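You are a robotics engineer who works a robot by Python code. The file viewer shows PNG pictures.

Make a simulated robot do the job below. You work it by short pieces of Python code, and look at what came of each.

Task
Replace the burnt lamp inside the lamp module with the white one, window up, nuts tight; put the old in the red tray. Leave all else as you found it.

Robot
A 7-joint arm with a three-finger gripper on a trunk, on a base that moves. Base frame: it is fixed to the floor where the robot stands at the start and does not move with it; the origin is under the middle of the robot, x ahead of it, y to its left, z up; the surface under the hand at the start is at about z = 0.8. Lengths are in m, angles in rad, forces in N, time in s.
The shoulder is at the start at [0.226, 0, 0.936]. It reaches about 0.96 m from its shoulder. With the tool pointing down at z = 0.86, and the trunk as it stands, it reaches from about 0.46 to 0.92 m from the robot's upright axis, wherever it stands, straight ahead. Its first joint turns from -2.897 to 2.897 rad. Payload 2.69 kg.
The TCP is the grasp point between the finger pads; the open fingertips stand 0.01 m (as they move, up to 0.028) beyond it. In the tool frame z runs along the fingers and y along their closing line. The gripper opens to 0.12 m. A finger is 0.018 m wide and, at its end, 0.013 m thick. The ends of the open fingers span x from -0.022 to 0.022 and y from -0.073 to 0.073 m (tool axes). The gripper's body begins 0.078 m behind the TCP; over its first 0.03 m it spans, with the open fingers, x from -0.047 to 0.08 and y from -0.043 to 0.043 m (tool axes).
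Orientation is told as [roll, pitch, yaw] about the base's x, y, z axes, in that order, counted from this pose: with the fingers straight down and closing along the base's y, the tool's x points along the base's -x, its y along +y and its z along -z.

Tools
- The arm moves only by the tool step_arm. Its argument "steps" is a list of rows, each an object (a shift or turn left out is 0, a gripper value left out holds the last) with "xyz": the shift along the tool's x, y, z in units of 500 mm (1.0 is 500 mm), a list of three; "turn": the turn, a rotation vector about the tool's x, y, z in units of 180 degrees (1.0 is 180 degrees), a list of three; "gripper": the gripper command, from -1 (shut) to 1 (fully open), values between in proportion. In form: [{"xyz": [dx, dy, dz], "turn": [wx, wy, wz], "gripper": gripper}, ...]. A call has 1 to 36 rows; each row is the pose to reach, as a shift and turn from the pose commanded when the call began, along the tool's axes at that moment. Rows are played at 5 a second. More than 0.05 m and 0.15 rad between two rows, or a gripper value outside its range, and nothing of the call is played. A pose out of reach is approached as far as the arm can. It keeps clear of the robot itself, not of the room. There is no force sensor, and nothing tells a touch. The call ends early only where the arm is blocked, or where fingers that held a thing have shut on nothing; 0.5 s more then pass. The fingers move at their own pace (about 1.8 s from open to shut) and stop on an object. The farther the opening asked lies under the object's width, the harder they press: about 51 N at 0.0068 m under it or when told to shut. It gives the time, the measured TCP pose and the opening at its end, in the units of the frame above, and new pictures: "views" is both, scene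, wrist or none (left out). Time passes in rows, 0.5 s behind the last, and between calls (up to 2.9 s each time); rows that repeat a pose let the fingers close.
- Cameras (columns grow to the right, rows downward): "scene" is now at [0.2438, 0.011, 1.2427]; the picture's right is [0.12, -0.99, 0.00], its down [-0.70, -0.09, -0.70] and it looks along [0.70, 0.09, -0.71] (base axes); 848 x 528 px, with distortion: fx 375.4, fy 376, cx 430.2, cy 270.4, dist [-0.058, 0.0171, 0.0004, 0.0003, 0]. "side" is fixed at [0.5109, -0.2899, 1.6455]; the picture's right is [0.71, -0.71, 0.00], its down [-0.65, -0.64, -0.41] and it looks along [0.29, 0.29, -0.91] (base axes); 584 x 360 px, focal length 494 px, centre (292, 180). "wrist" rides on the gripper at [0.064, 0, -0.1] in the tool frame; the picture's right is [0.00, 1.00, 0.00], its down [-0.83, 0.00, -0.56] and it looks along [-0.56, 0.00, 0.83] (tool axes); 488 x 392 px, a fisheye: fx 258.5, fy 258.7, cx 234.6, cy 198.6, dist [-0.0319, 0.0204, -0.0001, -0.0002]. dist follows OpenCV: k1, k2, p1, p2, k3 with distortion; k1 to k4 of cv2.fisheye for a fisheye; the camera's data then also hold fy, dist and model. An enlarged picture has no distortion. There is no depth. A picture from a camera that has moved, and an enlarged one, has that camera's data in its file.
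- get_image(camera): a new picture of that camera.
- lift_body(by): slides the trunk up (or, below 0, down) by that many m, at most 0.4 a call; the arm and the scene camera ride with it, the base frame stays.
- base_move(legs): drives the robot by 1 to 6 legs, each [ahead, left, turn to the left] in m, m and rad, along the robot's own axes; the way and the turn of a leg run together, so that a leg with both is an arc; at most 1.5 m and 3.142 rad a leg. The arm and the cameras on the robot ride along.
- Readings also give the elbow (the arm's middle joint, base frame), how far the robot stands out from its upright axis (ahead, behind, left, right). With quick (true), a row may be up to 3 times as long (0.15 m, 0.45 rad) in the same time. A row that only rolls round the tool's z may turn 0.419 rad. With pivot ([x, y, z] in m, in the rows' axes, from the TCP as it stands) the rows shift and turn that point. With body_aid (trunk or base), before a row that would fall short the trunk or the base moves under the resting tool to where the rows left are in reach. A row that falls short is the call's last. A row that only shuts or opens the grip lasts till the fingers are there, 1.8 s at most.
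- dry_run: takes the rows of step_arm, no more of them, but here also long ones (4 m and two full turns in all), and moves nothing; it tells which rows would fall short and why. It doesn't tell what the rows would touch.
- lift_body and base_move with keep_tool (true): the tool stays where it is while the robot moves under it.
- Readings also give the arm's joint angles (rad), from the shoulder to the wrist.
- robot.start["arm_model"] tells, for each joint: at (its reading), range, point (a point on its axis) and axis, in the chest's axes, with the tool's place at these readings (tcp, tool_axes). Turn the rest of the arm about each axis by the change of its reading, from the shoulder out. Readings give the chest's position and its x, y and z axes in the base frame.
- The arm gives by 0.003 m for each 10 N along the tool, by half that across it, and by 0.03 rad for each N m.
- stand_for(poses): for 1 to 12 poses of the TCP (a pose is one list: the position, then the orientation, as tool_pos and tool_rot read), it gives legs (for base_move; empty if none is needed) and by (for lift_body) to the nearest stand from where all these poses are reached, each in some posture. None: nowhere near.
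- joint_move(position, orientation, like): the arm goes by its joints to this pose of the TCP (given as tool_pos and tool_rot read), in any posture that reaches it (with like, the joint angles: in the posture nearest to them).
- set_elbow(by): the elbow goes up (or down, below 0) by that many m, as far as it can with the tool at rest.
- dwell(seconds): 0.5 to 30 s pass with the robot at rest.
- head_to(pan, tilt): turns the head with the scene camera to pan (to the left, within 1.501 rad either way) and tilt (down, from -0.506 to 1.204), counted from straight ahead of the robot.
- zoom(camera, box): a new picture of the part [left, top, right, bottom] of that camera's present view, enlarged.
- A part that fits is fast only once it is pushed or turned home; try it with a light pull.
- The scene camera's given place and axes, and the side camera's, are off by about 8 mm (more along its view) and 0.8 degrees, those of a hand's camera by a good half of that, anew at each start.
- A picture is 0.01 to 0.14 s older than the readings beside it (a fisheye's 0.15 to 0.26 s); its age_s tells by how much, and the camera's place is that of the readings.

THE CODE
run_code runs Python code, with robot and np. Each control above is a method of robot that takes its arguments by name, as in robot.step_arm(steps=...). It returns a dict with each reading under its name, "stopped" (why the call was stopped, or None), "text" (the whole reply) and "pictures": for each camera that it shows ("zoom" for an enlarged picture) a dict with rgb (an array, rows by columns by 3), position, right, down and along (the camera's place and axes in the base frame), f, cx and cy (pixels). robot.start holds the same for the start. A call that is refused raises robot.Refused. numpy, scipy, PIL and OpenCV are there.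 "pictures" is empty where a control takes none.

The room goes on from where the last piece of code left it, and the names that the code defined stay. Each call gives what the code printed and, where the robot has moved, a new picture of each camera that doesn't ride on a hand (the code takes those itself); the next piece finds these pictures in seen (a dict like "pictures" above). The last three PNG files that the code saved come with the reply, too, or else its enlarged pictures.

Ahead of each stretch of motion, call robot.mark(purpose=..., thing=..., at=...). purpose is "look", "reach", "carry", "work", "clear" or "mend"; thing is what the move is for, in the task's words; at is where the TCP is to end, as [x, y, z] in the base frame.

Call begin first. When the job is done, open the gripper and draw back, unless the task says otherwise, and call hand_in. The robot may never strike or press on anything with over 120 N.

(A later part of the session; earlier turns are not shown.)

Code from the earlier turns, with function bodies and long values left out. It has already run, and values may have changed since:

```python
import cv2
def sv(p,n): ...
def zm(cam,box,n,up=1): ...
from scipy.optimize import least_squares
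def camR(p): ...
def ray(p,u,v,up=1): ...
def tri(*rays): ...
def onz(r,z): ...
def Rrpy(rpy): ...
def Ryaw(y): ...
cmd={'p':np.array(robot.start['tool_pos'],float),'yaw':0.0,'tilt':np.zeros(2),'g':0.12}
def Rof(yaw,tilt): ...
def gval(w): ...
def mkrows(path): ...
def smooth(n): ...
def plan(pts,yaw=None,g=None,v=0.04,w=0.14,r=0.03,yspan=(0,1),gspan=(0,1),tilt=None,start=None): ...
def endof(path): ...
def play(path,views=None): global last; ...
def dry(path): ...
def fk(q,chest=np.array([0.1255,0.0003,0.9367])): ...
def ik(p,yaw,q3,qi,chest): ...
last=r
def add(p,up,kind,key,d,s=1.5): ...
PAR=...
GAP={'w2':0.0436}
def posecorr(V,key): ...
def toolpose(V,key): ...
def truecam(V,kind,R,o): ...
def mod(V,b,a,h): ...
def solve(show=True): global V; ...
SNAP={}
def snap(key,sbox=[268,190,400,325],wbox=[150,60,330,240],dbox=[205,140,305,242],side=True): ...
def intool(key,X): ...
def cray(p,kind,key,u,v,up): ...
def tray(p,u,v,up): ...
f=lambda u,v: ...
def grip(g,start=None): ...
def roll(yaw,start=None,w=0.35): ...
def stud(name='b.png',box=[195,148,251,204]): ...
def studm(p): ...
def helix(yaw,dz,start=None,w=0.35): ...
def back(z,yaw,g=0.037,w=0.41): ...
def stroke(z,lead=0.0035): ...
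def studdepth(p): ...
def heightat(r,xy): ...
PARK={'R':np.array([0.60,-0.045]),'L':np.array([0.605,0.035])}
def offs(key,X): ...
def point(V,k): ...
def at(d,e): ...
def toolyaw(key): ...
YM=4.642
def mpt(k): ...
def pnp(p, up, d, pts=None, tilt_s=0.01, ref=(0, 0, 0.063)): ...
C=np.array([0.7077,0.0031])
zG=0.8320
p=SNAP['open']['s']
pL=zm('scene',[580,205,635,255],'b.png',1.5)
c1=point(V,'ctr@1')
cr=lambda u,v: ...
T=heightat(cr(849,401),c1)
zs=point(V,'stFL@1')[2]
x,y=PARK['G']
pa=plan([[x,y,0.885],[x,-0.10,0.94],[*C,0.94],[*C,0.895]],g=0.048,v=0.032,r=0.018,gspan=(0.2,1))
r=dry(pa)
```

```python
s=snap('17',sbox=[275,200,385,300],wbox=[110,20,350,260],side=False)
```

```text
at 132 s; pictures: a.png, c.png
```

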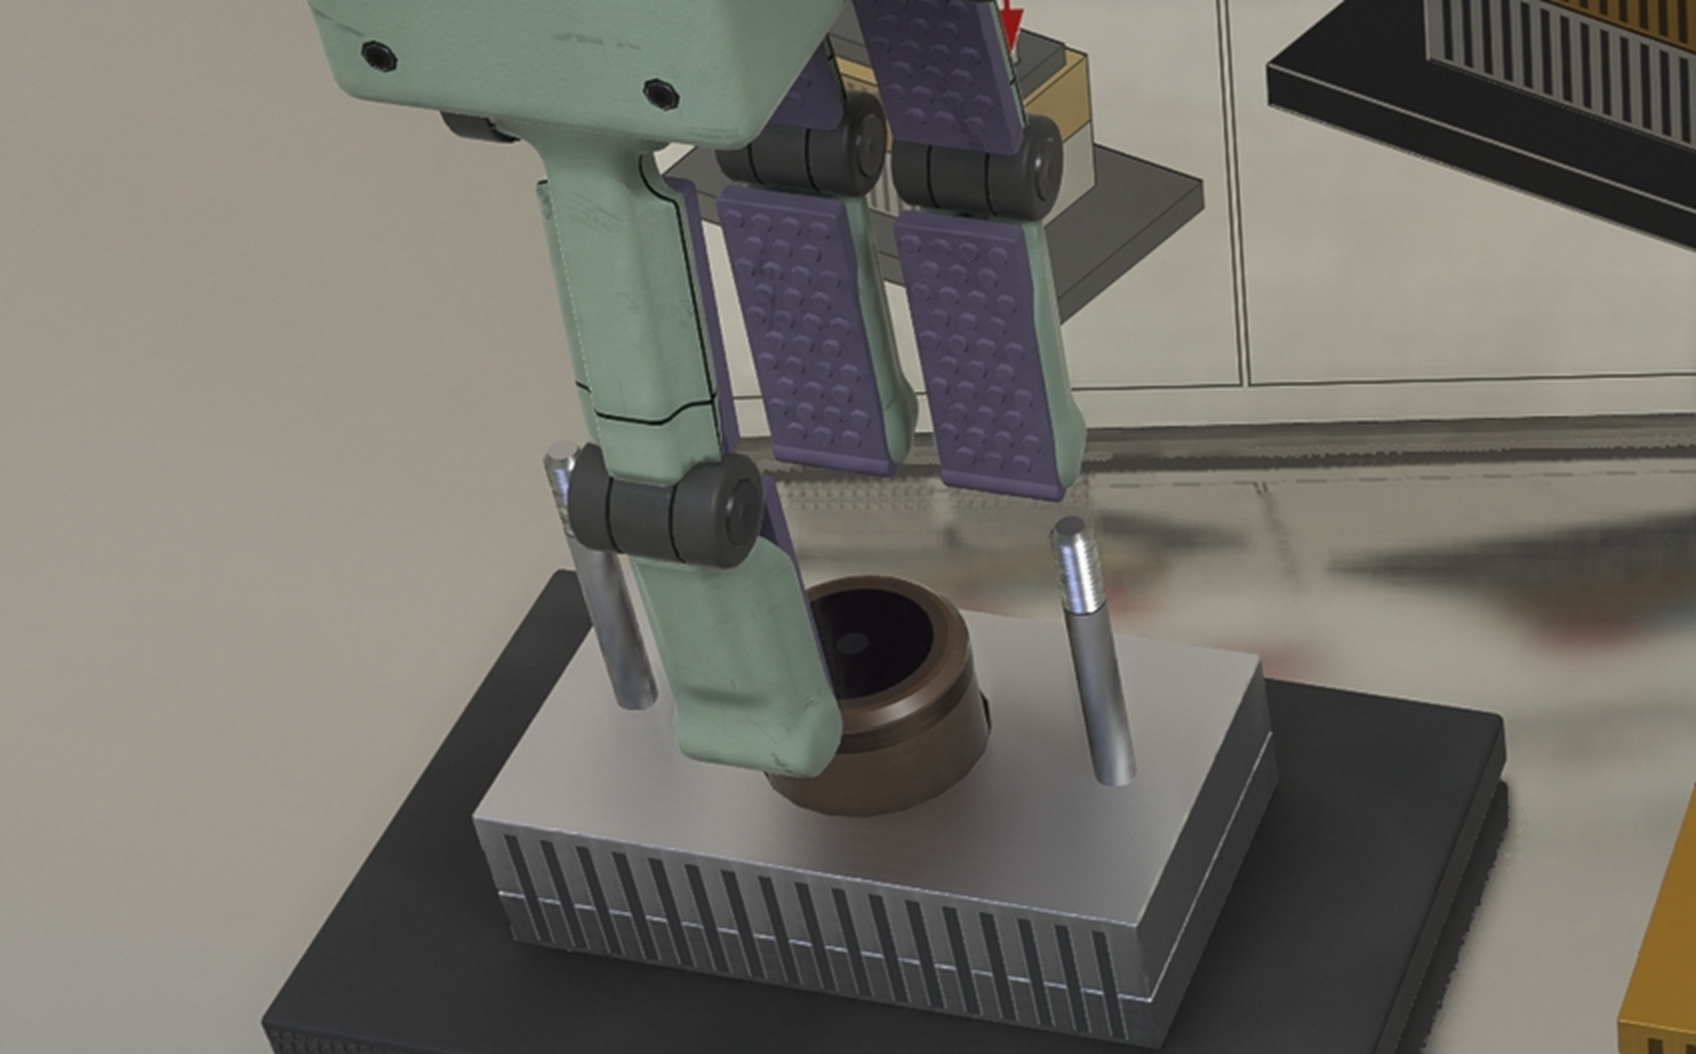

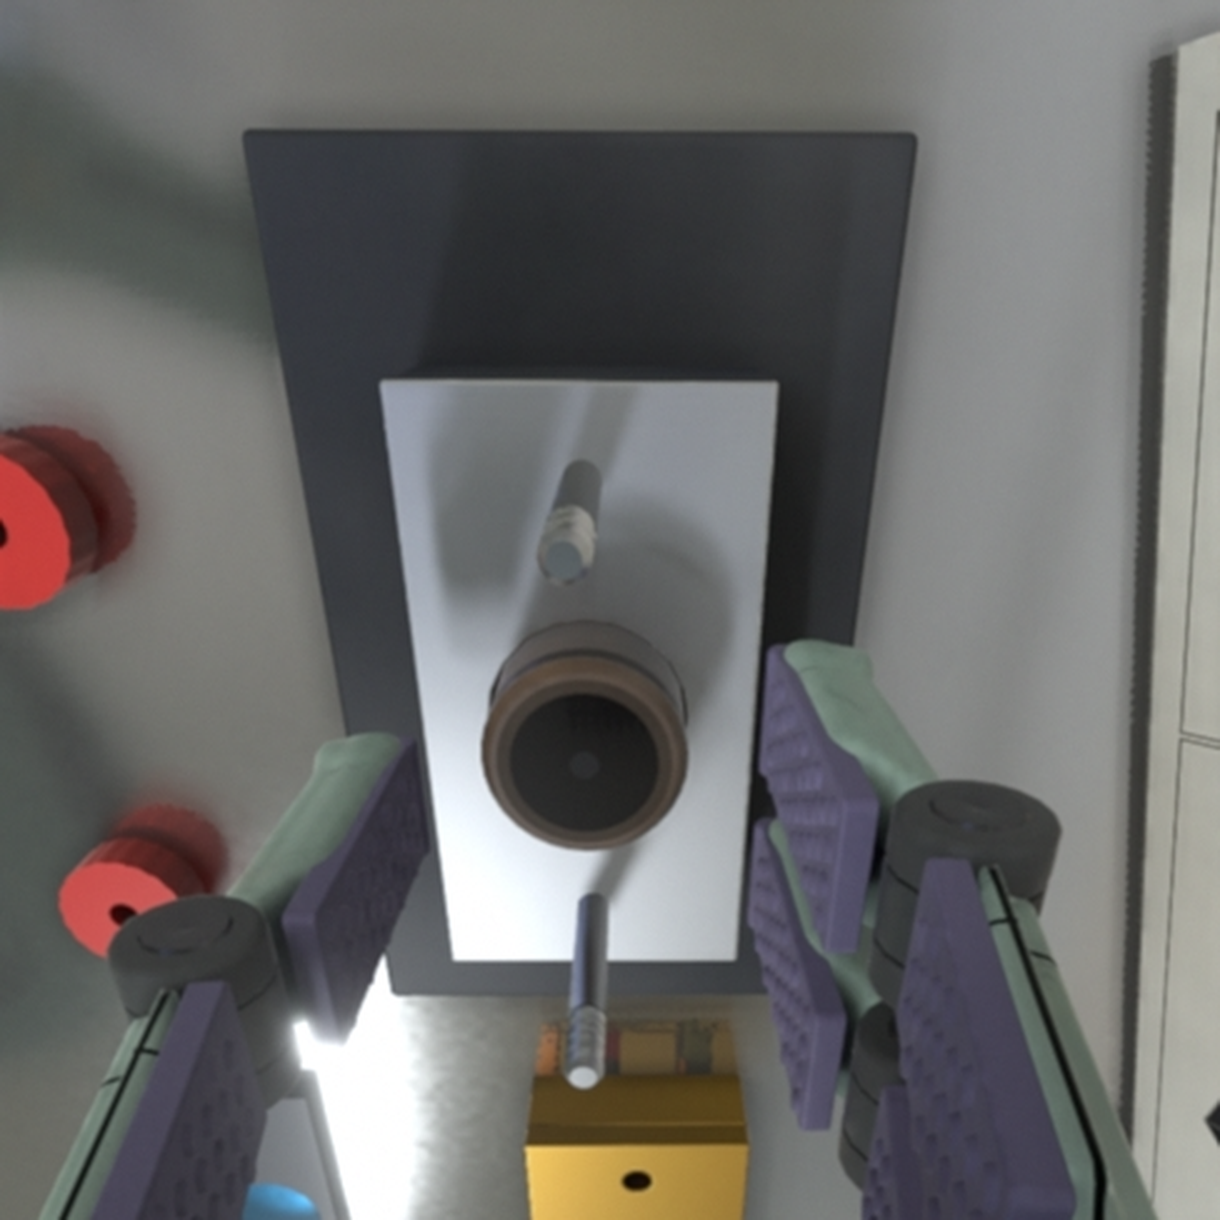

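```python
x,e=pnp(SNAP['17']['w'],2.5,dict(baseFL=(243,130),baseBL=(918,134),baseFR=(392,995),stFL=(381,380),stBL=(779,382),stBR=(737,961),stFR=(453,960),studL=(563,560),studR=(582,1077)))
Cq=C-0.5*x[:2]; print(Cq)
play(plan([[*Cq,0.8708]],v=0.009)+[(np.array([*Cq,0.8708]),YM,0.028,cmd['tilt'])])
s=snap('18',sbox=[275,200,385,300],wbox=[110,20,350,260],side=False)
assert 0.029<last['finger_gap']<0.034
robot.mark(purpose='carry',thing='burnt lamp',at=[0.67,-0.32,0.85])
play(plan([[*Cq,0.893]],v=0.007))
```

```text
tool in module [ 0.0012 -0.0009  0.0911] yaw err 0.005 tilt [-0.0007 -0.0041] ref in tool [ 0.0009 -0.0013  0.0281] rms 0.83
[0.7071 0.0036]
t 134.6 cmd [0.7071 0.0036 0.8708] 4.642 pos [0.7077, 0.0029, 0.869] rot [0.0, -0.001, -1.639] gap 0.0309 
   q [-1.452, 1.799, 1.295, 1.876, 1.264, 1.756, -1.988] elbow [0.3811, 0.1399, 1.0287] chest [0.2046, -0.2031, 0.9383]
t 136.4 cmd [0.7071 0.0036 0.893 ] 4.642 pos [0.7076, 0.0027, 0.8919] rot [0.0, -0.001, -1.639] gap 0.0309 
   q [-1.447, 1.831, 1.262, 1.847, 1.227, 1.784, -1.981] elbow [0.385, 0.1366, 1.0402] chest [0.2048, -0.2031, 0.9382]
at 136 s; pictures: scene, side, a.png, c.png
```

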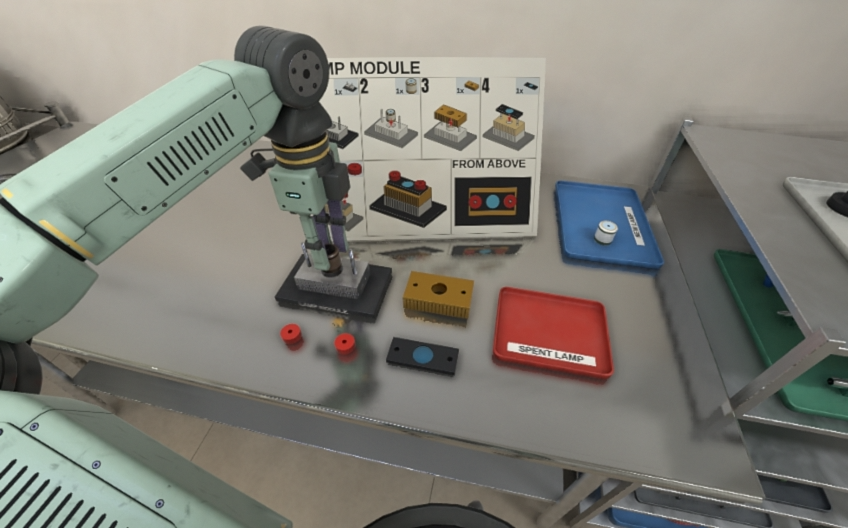

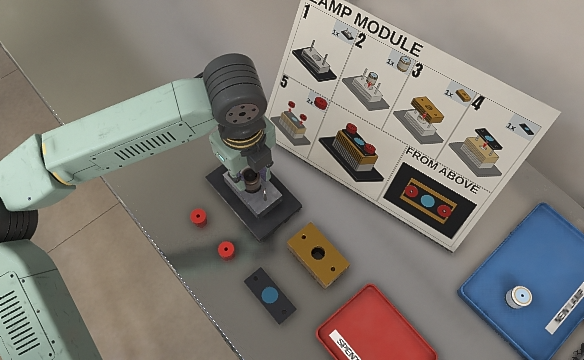

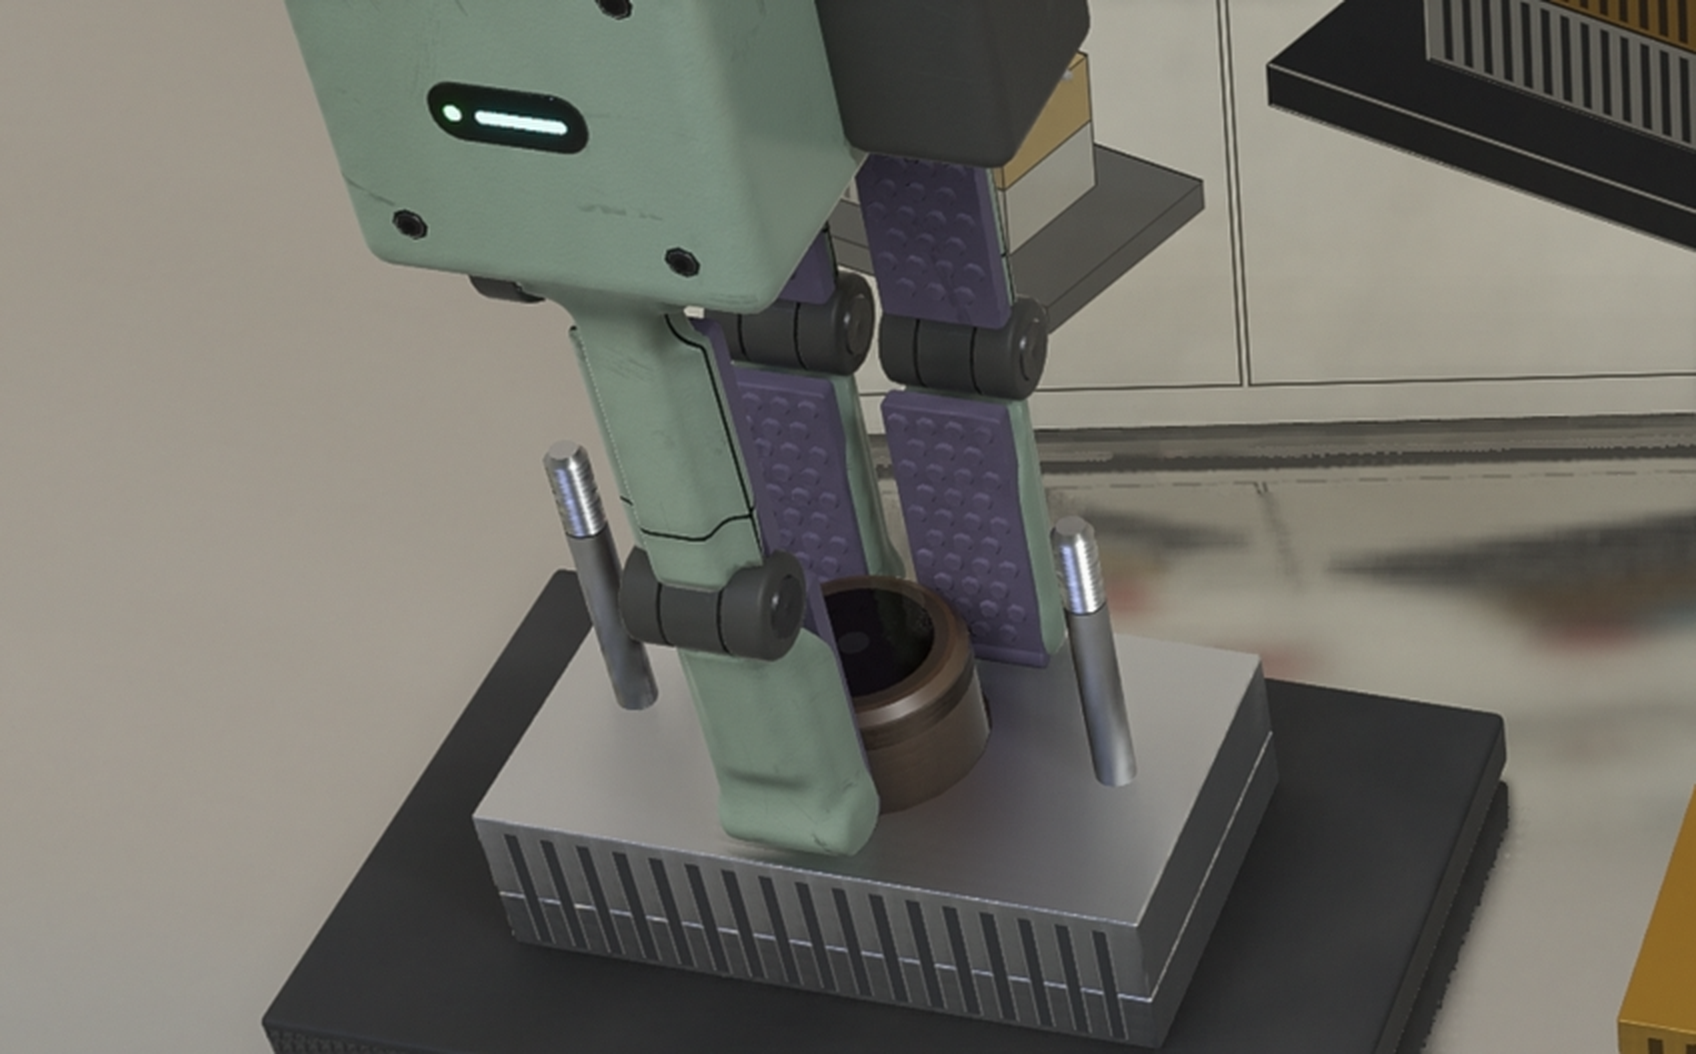

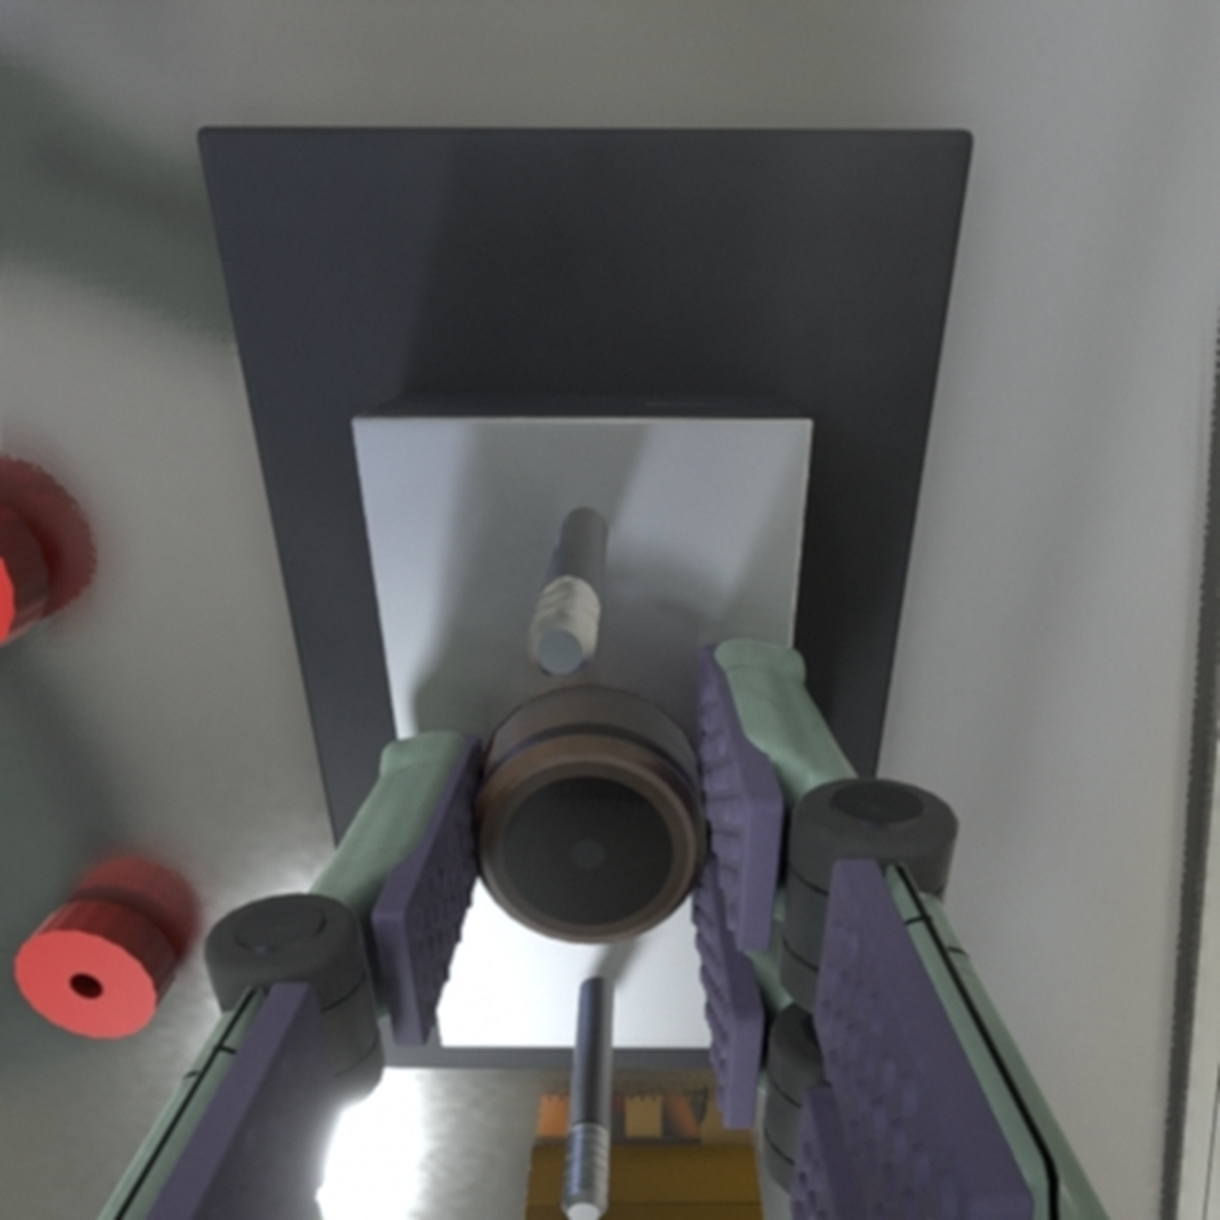

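```python
s=snap('19',sbox=[480,275,625,390],wbox=[110,20,350,260],dbox=[305,275,445,360])
```

```text
at 136 s; pictures: a.png, c.png, b.png
```

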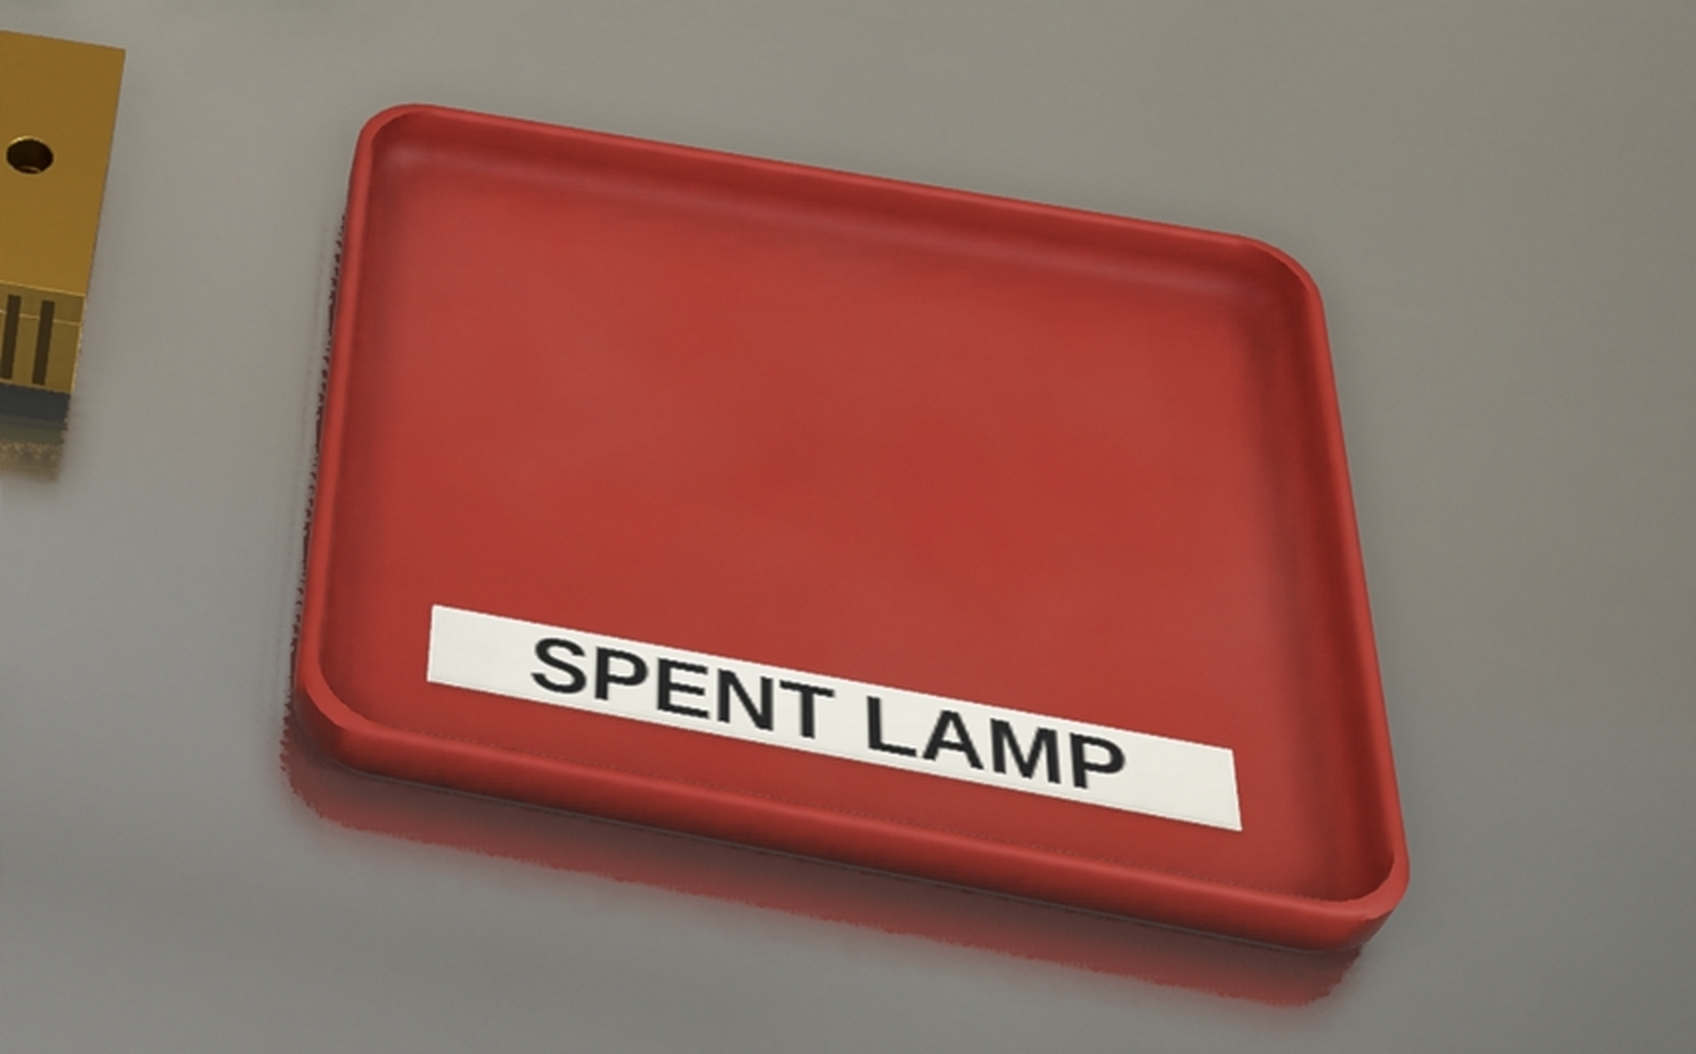

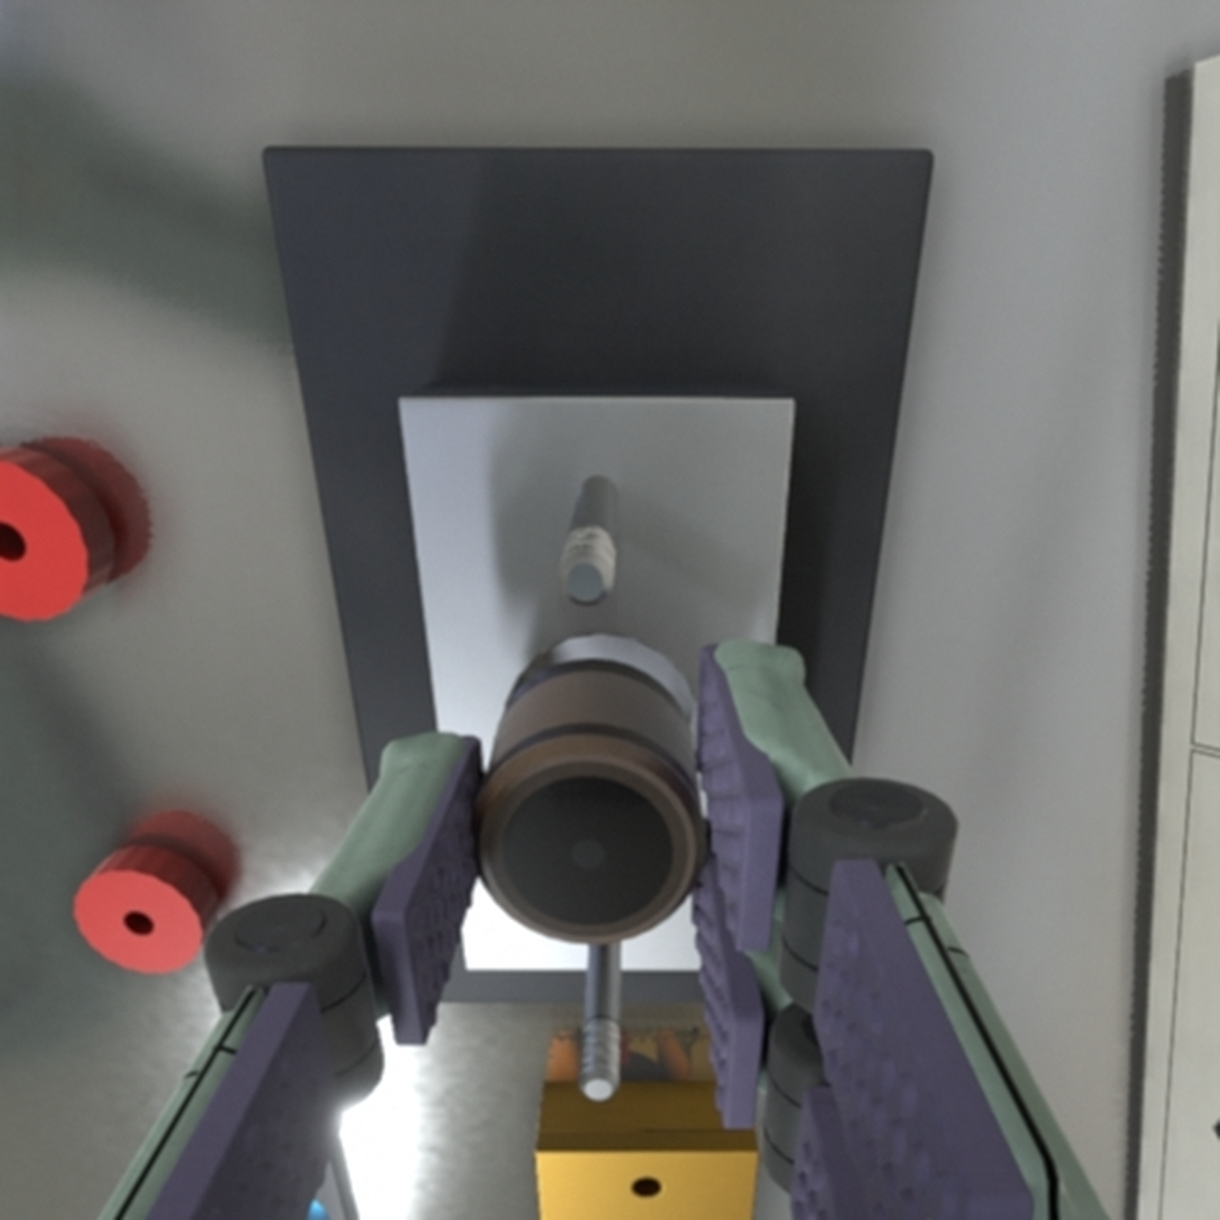

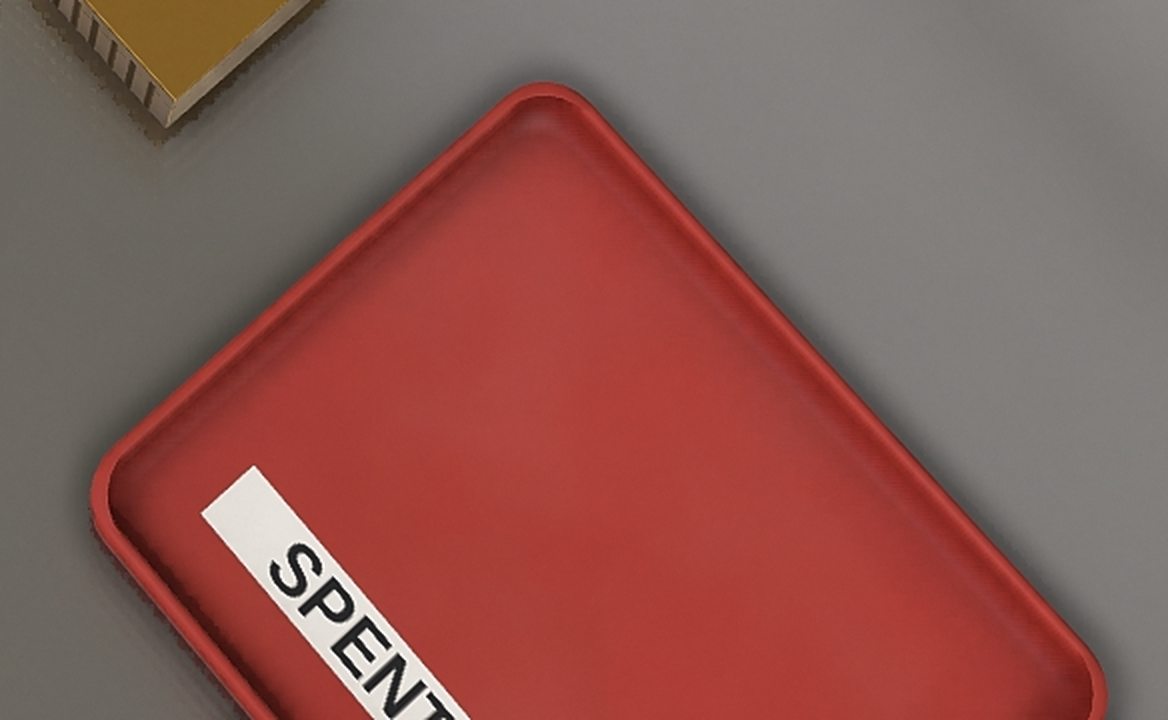

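```python
s=SNAP['19']
for a,b in (((434,604),(254,465)),((427,680),(201,513))): print(tri(cray(s['s'],'scene','x',*a,2),cray(s['d'],'side','d',*b,2)))
tc=onz(cray(s['s'],'scene','x',840,480,2),0.8025); print('tray',tc)
T=onz(tray(s['w'],590,722,2.5),0.0125+0.0065); o,d=tray(s['w'],594,660,2.5); print('lamp bottom in tool',o+d*(T[0]-o[0])/d[0])
add(SNAP['newS'],1.5,'scene','s16',dict(lamp=(655,322)),3); solve(False); print(V['lamp'])
x,y=tc[:2]; zT=0.8493
pa=plan([[*Cq,0.958],[0.69,-0.18,0.955],[x,y,0.91],[x,y,zT+0.012]],yaw=4.3,v=0.035,r=0.018,yspan=(0.25,0.9))
pa+=plan([[x,y,zT]],v=0.004,start=endof(pa)); print(np.array([q[0] for q in pa[:8]]))
r=dry(pa)
```

```text
(array([ 0.6364, -0.27  ,  0.8033]), array([0.0001, 0.0001]))
(array([ 0.6225, -0.2688,  0.803 ]), array([0.0002, 0.0002]))
tray [ 0.67   -0.3357  0.8025]
lamp bottom in tool [0.0146 0.0002 0.044 ]
rms 0.6261634950757657 [('s2', 'sbFR', array([2.7, 2. ])), ('d', 'plFR', array([0.6, 2.9]))]
[ 0.8848 -0.4487  0.837 ]
[[ 0.7071  0.0036  0.8998]
 [ 0.7071  0.0036  0.9198]
 [ 0.7068  0.0009  0.9511]
 [ 0.704  -0.0301  0.9575]
 [ 0.7009 -0.0632  0.9569]
 [ 0.6978 -0.0964  0.9564]
 [ 0.6947 -0.1295  0.9558]
 [ 0.6916 -0.1626  0.9553]]
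every row is in reach
at 136 s; pictures: scene, side
```

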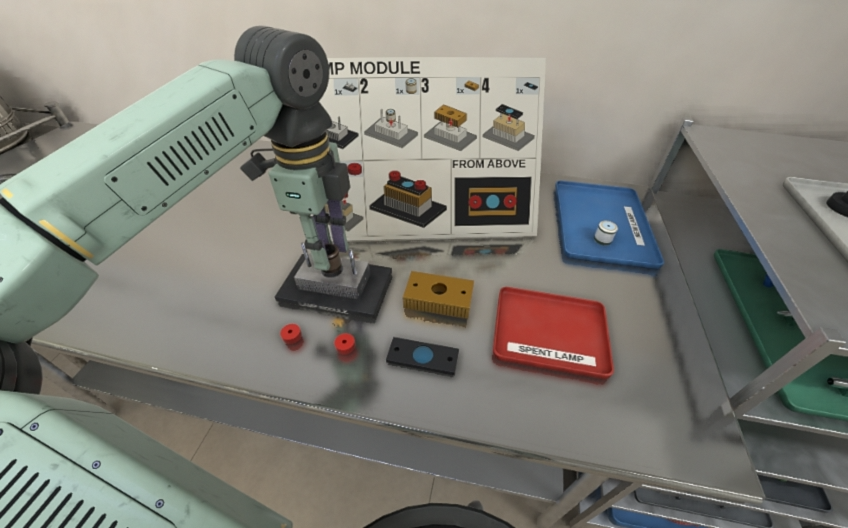

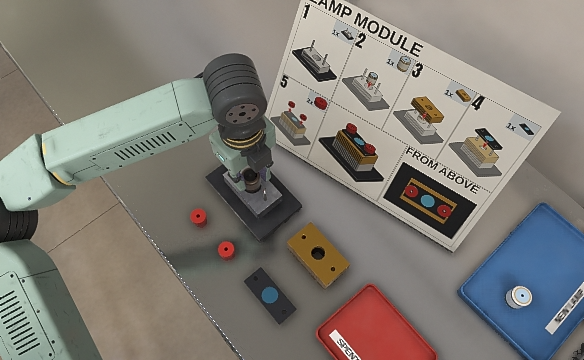

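```python
robot.mark(purpose='carry',thing='burnt lamp to the red tray',at=[x,y,zT]); play(pa)
robot.mark(purpose='clear',thing='burnt lamp',at=[x,y,0.88])
play(grip(0.048)); SNAP['Ldown']=dict(w=zm('wrist',[110,20,350,260],'b.png',2))
LN=V['lamp'][:2].copy()
pa=plan([[x,y,0.90],[LN[0]-0.02,LN[1]+0.005,0.905],[*LN,0.88]],yaw=YM,v=0.035,r=0.025,yspan=(0.25,0.9))
r=dry(pa); assert 'every row' in r['text']
robot.mark(purpose='reach',thing='white lamp',at=[*LN,0.85]); play(pa)
```

```text
t 141.2 cmd [ 0.67   -0.3357  0.8493] 4.3 pos [0.6686, -0.3355, 0.8506] rot [-0.002, -0.005, -1.981] gap 0.0309 
   q [-0.782, 1.881, 1.318, 2.115, 1.173, 1.613, -2.545] elbow [0.5705, 0.0086, 1.0566] chest [0.2045, -0.2031, 0.9378]
t 142.0 cmd [ 0.67   -0.3357  0.8493] 4.3 pos [0.6689, -0.3362, 0.8481] rot [-0.002, -0.005, -1.981] gap 0.0485 
   q [-0.782, 1.88, 1.319, 2.117, 1.175, 1.611, -2.545] elbow [0.5705, 0.0086, 1.0566] chest [0.2058, -0.2023, 0.936]
every row is in reach
t 144.6 cmd [ 0.8848 -0.4487  0.88  ] 4.642 pos [0.8834, -0.448, 0.879] rot [-0.005, 0.0, -1.645] gap 0.0485 
   q [-0.166, 1.906, 1.59, 1.079, 1.262, 1.712, -2.431] elbow [0.649, -0.1823, 1.0549] chest [0.2058, -0.2023, 0.9365]
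at 145 s; pictures: scene, side, b.png
```

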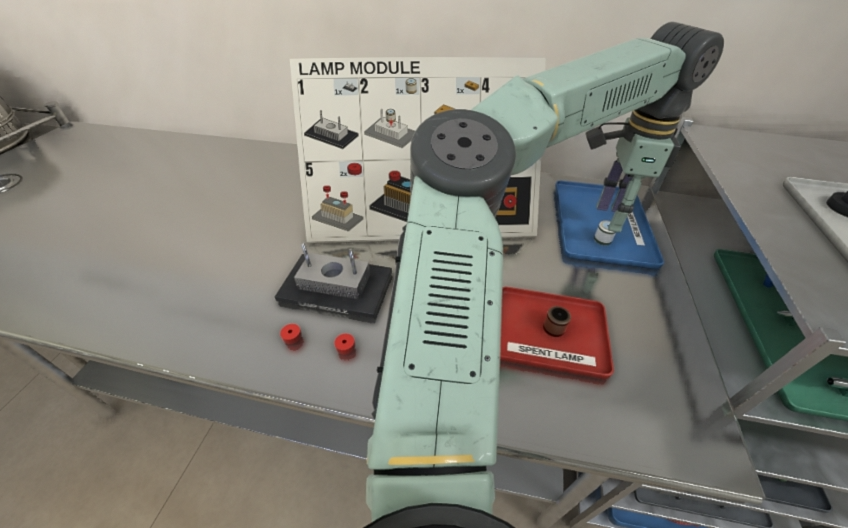

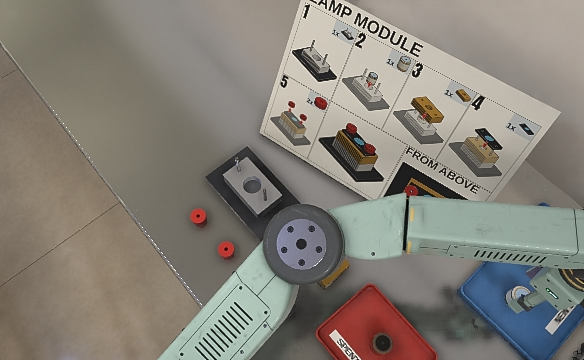

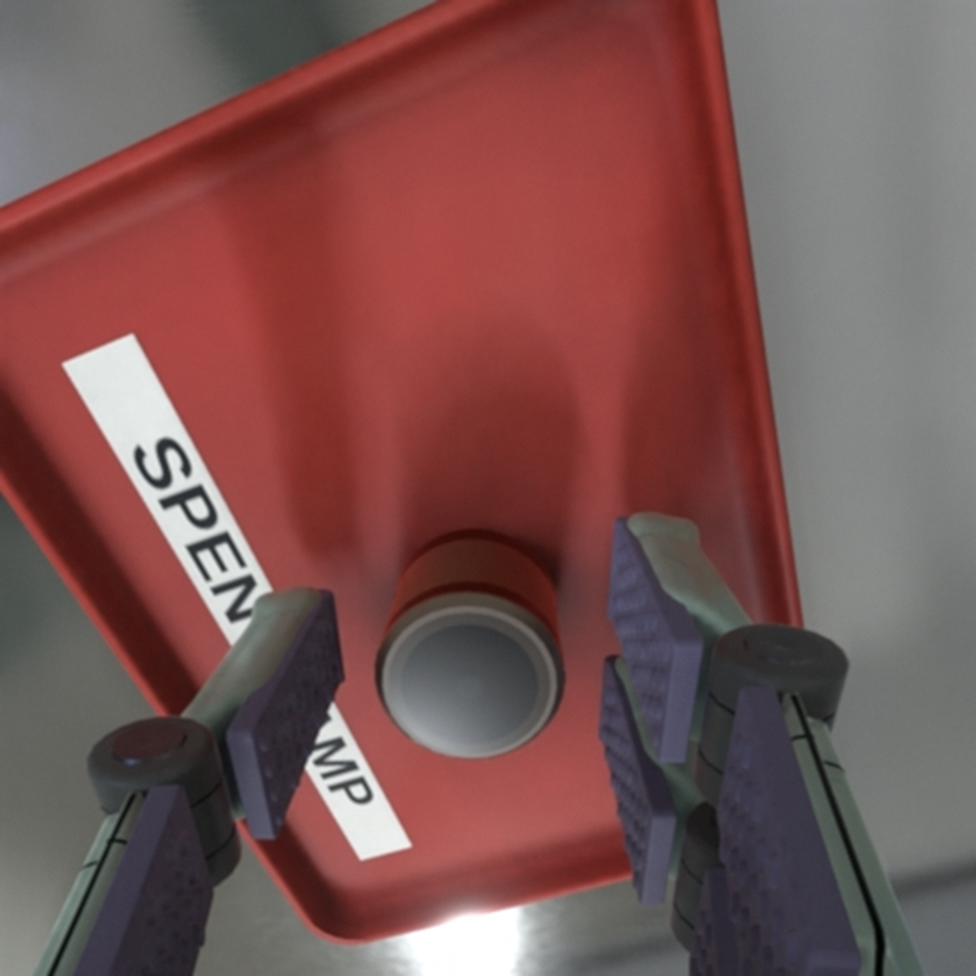

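```python
s=snap('20',sbox=[565,170,665,265],wbox=[150,80,310,240],side=False)
```

```text
at 145 s; pictures: a.png, c.png
```

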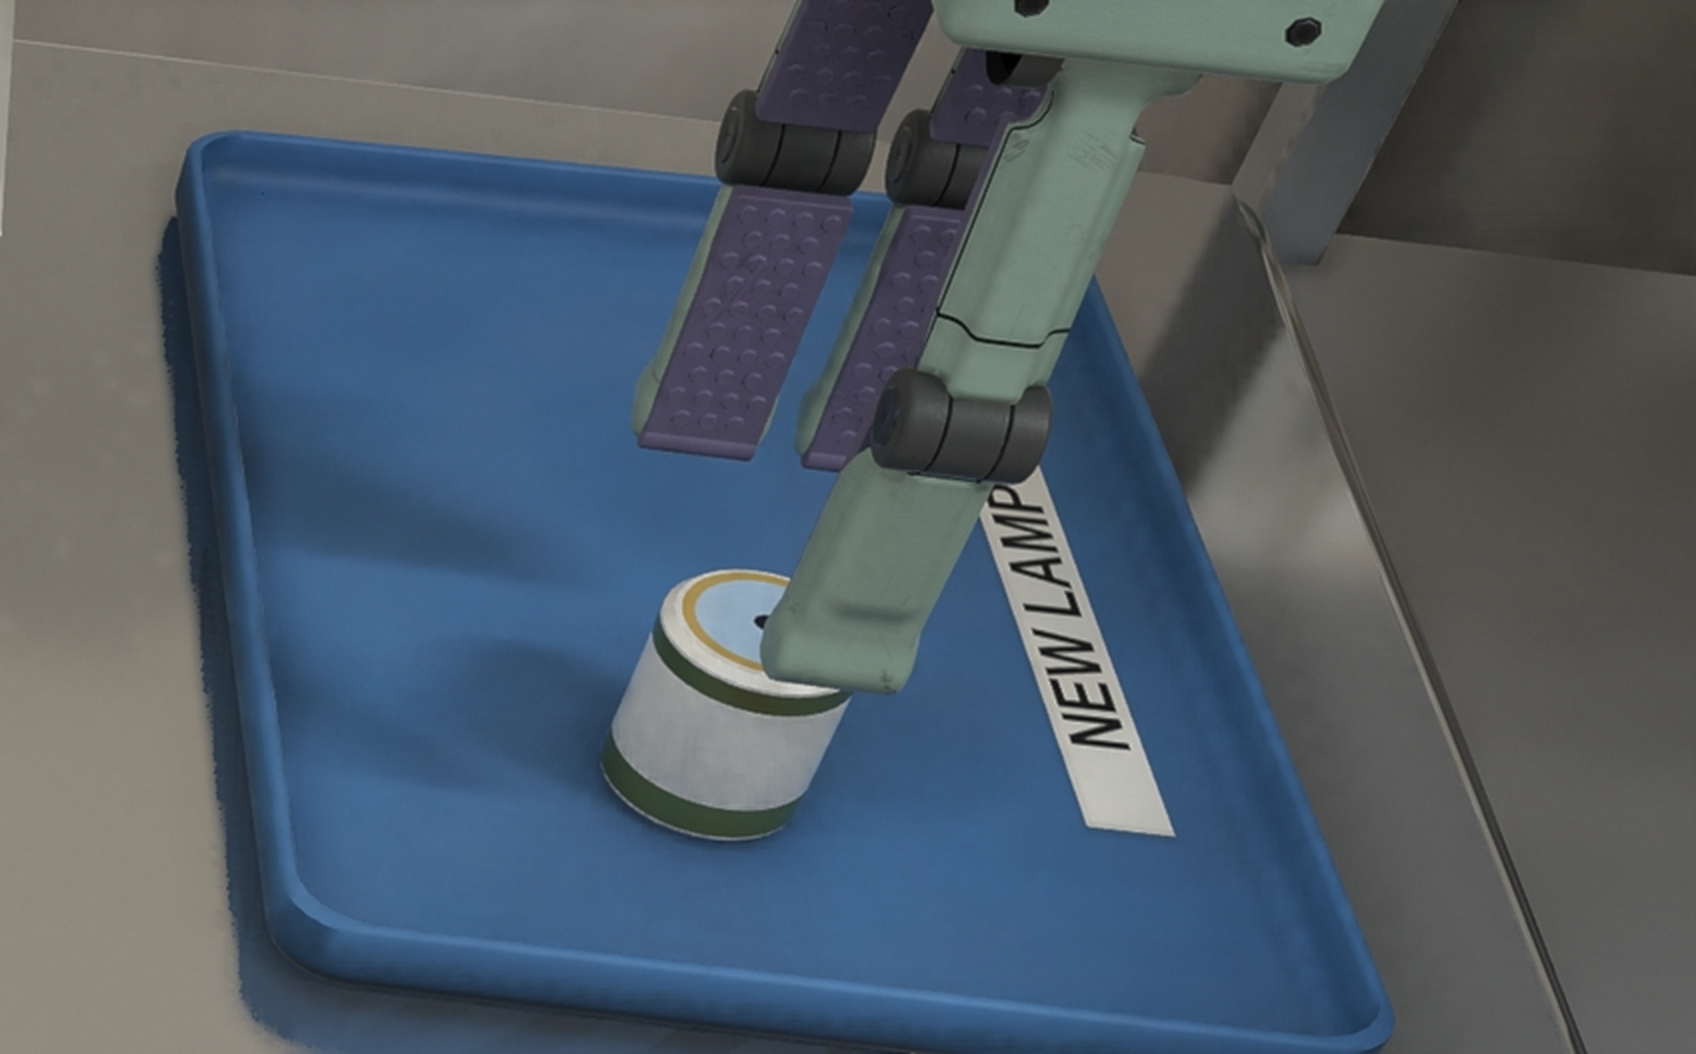

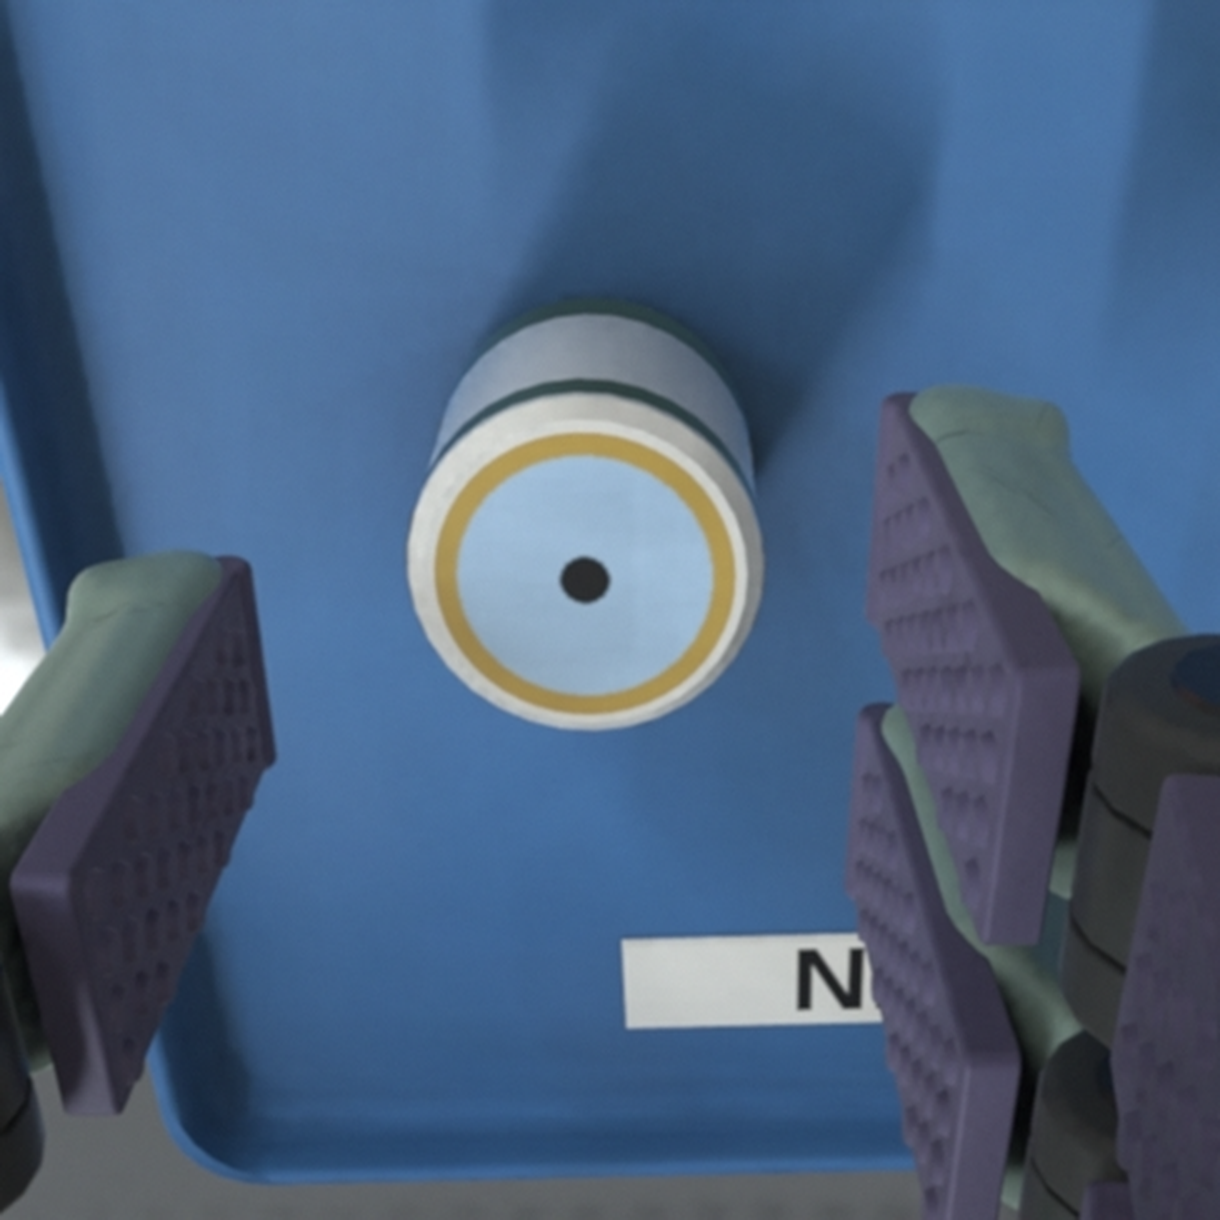

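```python
s=SNAP['20']; GAP['w20']=0.0485; PAR['tipw20']=([0.0274],0.001)
add(s['w'],2.5,'wrist','w20',dict(lamp=(585,580)),1.5)
add(s['w'],2.5,'wrist','w20',{'f:w20:0':(883,398),'f:w20:1':(866,614),'f:w20:2':(859,708),'f:w20:3':(845,888),'f:w20:4':(248,560),'f:w20:5':(276,760)},4)
add(s['s'],2,'scene','s20',{'f:w20:0':(636,448),'f:w20:1':(752,461),'f:w20:2':(802,468)},3.5)
add(s['s'],2,'scene','s20',dict(lamp=(769,624)),2.5)
solve(False); w=offs('w20',V['lamp']); print(V['lamp'])
e=intool('w20',V['lamp']); print('ring dia',np.linalg.norm(onz(tray(s['w'],457,575,2.5),e[2])-onz(tray(s['w'],713,575,2.5),e[2])), 'old',np.linalg.norm(onz(tray(SNAP['17']['w'],509,762,2.5),0.0358)-onz(tray(SNAP['17']['w'],660,762,2.5),0.0358)))
LN2=LN+w[:2]; zL=0.88-(e[2]-0.0130); print(LN2,zL)
assert np.linalg.norm(w)<0.004 and abs(zL-0.85)<0.004
play(plan([[*LN2,0.87],[*LN2,zL]],v=0.009,r=0.004))
```

```text
rms 0.6323287032026017 [('s2', 'sbFR', array([2.7, 2. ])), ('d', 'plFR', array([0.5, 2.9]))]
in tool [0.0003 0.0013 0.043 ] world off [ 0.0014  0.0002 -0.    ] tool [ 0.8836 -0.4484  0.8802] z axis [-0.0031 -0.0018 -1.    ]
[ 0.8848 -0.4482  0.8372]
ring dia 0.02275549135584673 old 0.023093965959099013
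[ 0.8861 -0.4484] 0.849978941066059
t 146.1 cmd [ 0.8861 -0.4484  0.85  ] 4.642 pos [0.8843, -0.4514, 0.85] rot [0.001, -0.001, -1.644] gap 0.0485 
   q [-0.173, 1.869, 1.613, 1.119, 1.283, 1.663, -2.45] elbow [0.6489, -0.1797, 1.0377] chest [0.2058, -0.2023, 0.9365]
at 146 s; pictures: scene, side
```

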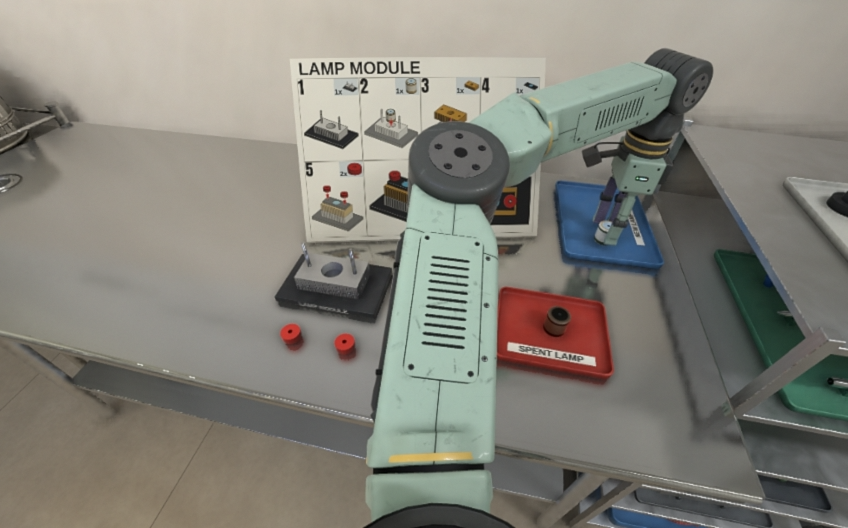

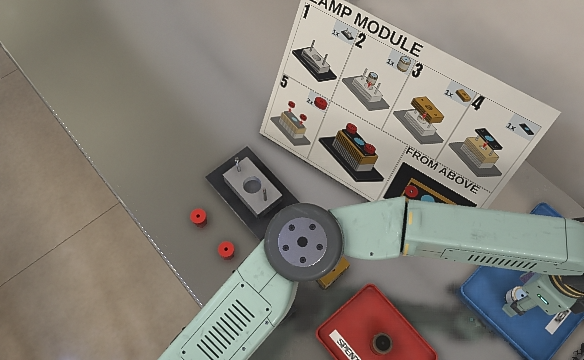

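```python
def lampin(name='c.png'):
    p=zm('wrist',[170,115,280,225],name,2); a=p['rgb'].astype(float)
    m=((a[...,0]>1.35*a[...,2])&(a[...,1]>1.2*a[...,2])&(a[...,0]>50)).astype(np.uint8)
    cs,h=cv2.findContours(m,cv2.RETR_CCOMP,cv2.CHAIN_APPROX_NONE)
    inner=max([i for i in range(len(cs)) if h[0,i,3]>=0],key=lambda i:cv2.contourArea(cs[i])); out=[]
    for c in (cs[inner],cs[h[0,inner,3]]):
        P=np.array([onz(tray(p,u,v,1),0.013) for u,v in c[::4,0]])[:,:2]
        s=least_squares(lambda x:np.hypot(*(P-x[:2]).T)-x[2],[0,0,0.012],loss='soft_l1',f_scale=1e-4); out.append(s.x)
    print('ring at z=.013',np.array(out)); return p,np.array(out)
p,o=lampin()
```

```text
ring at z=.013 [[ 0.0023 -0.0009  0.0116]
 [ 0.0024 -0.0009  0.0134]]
at 146 s; pictures: c.png
```

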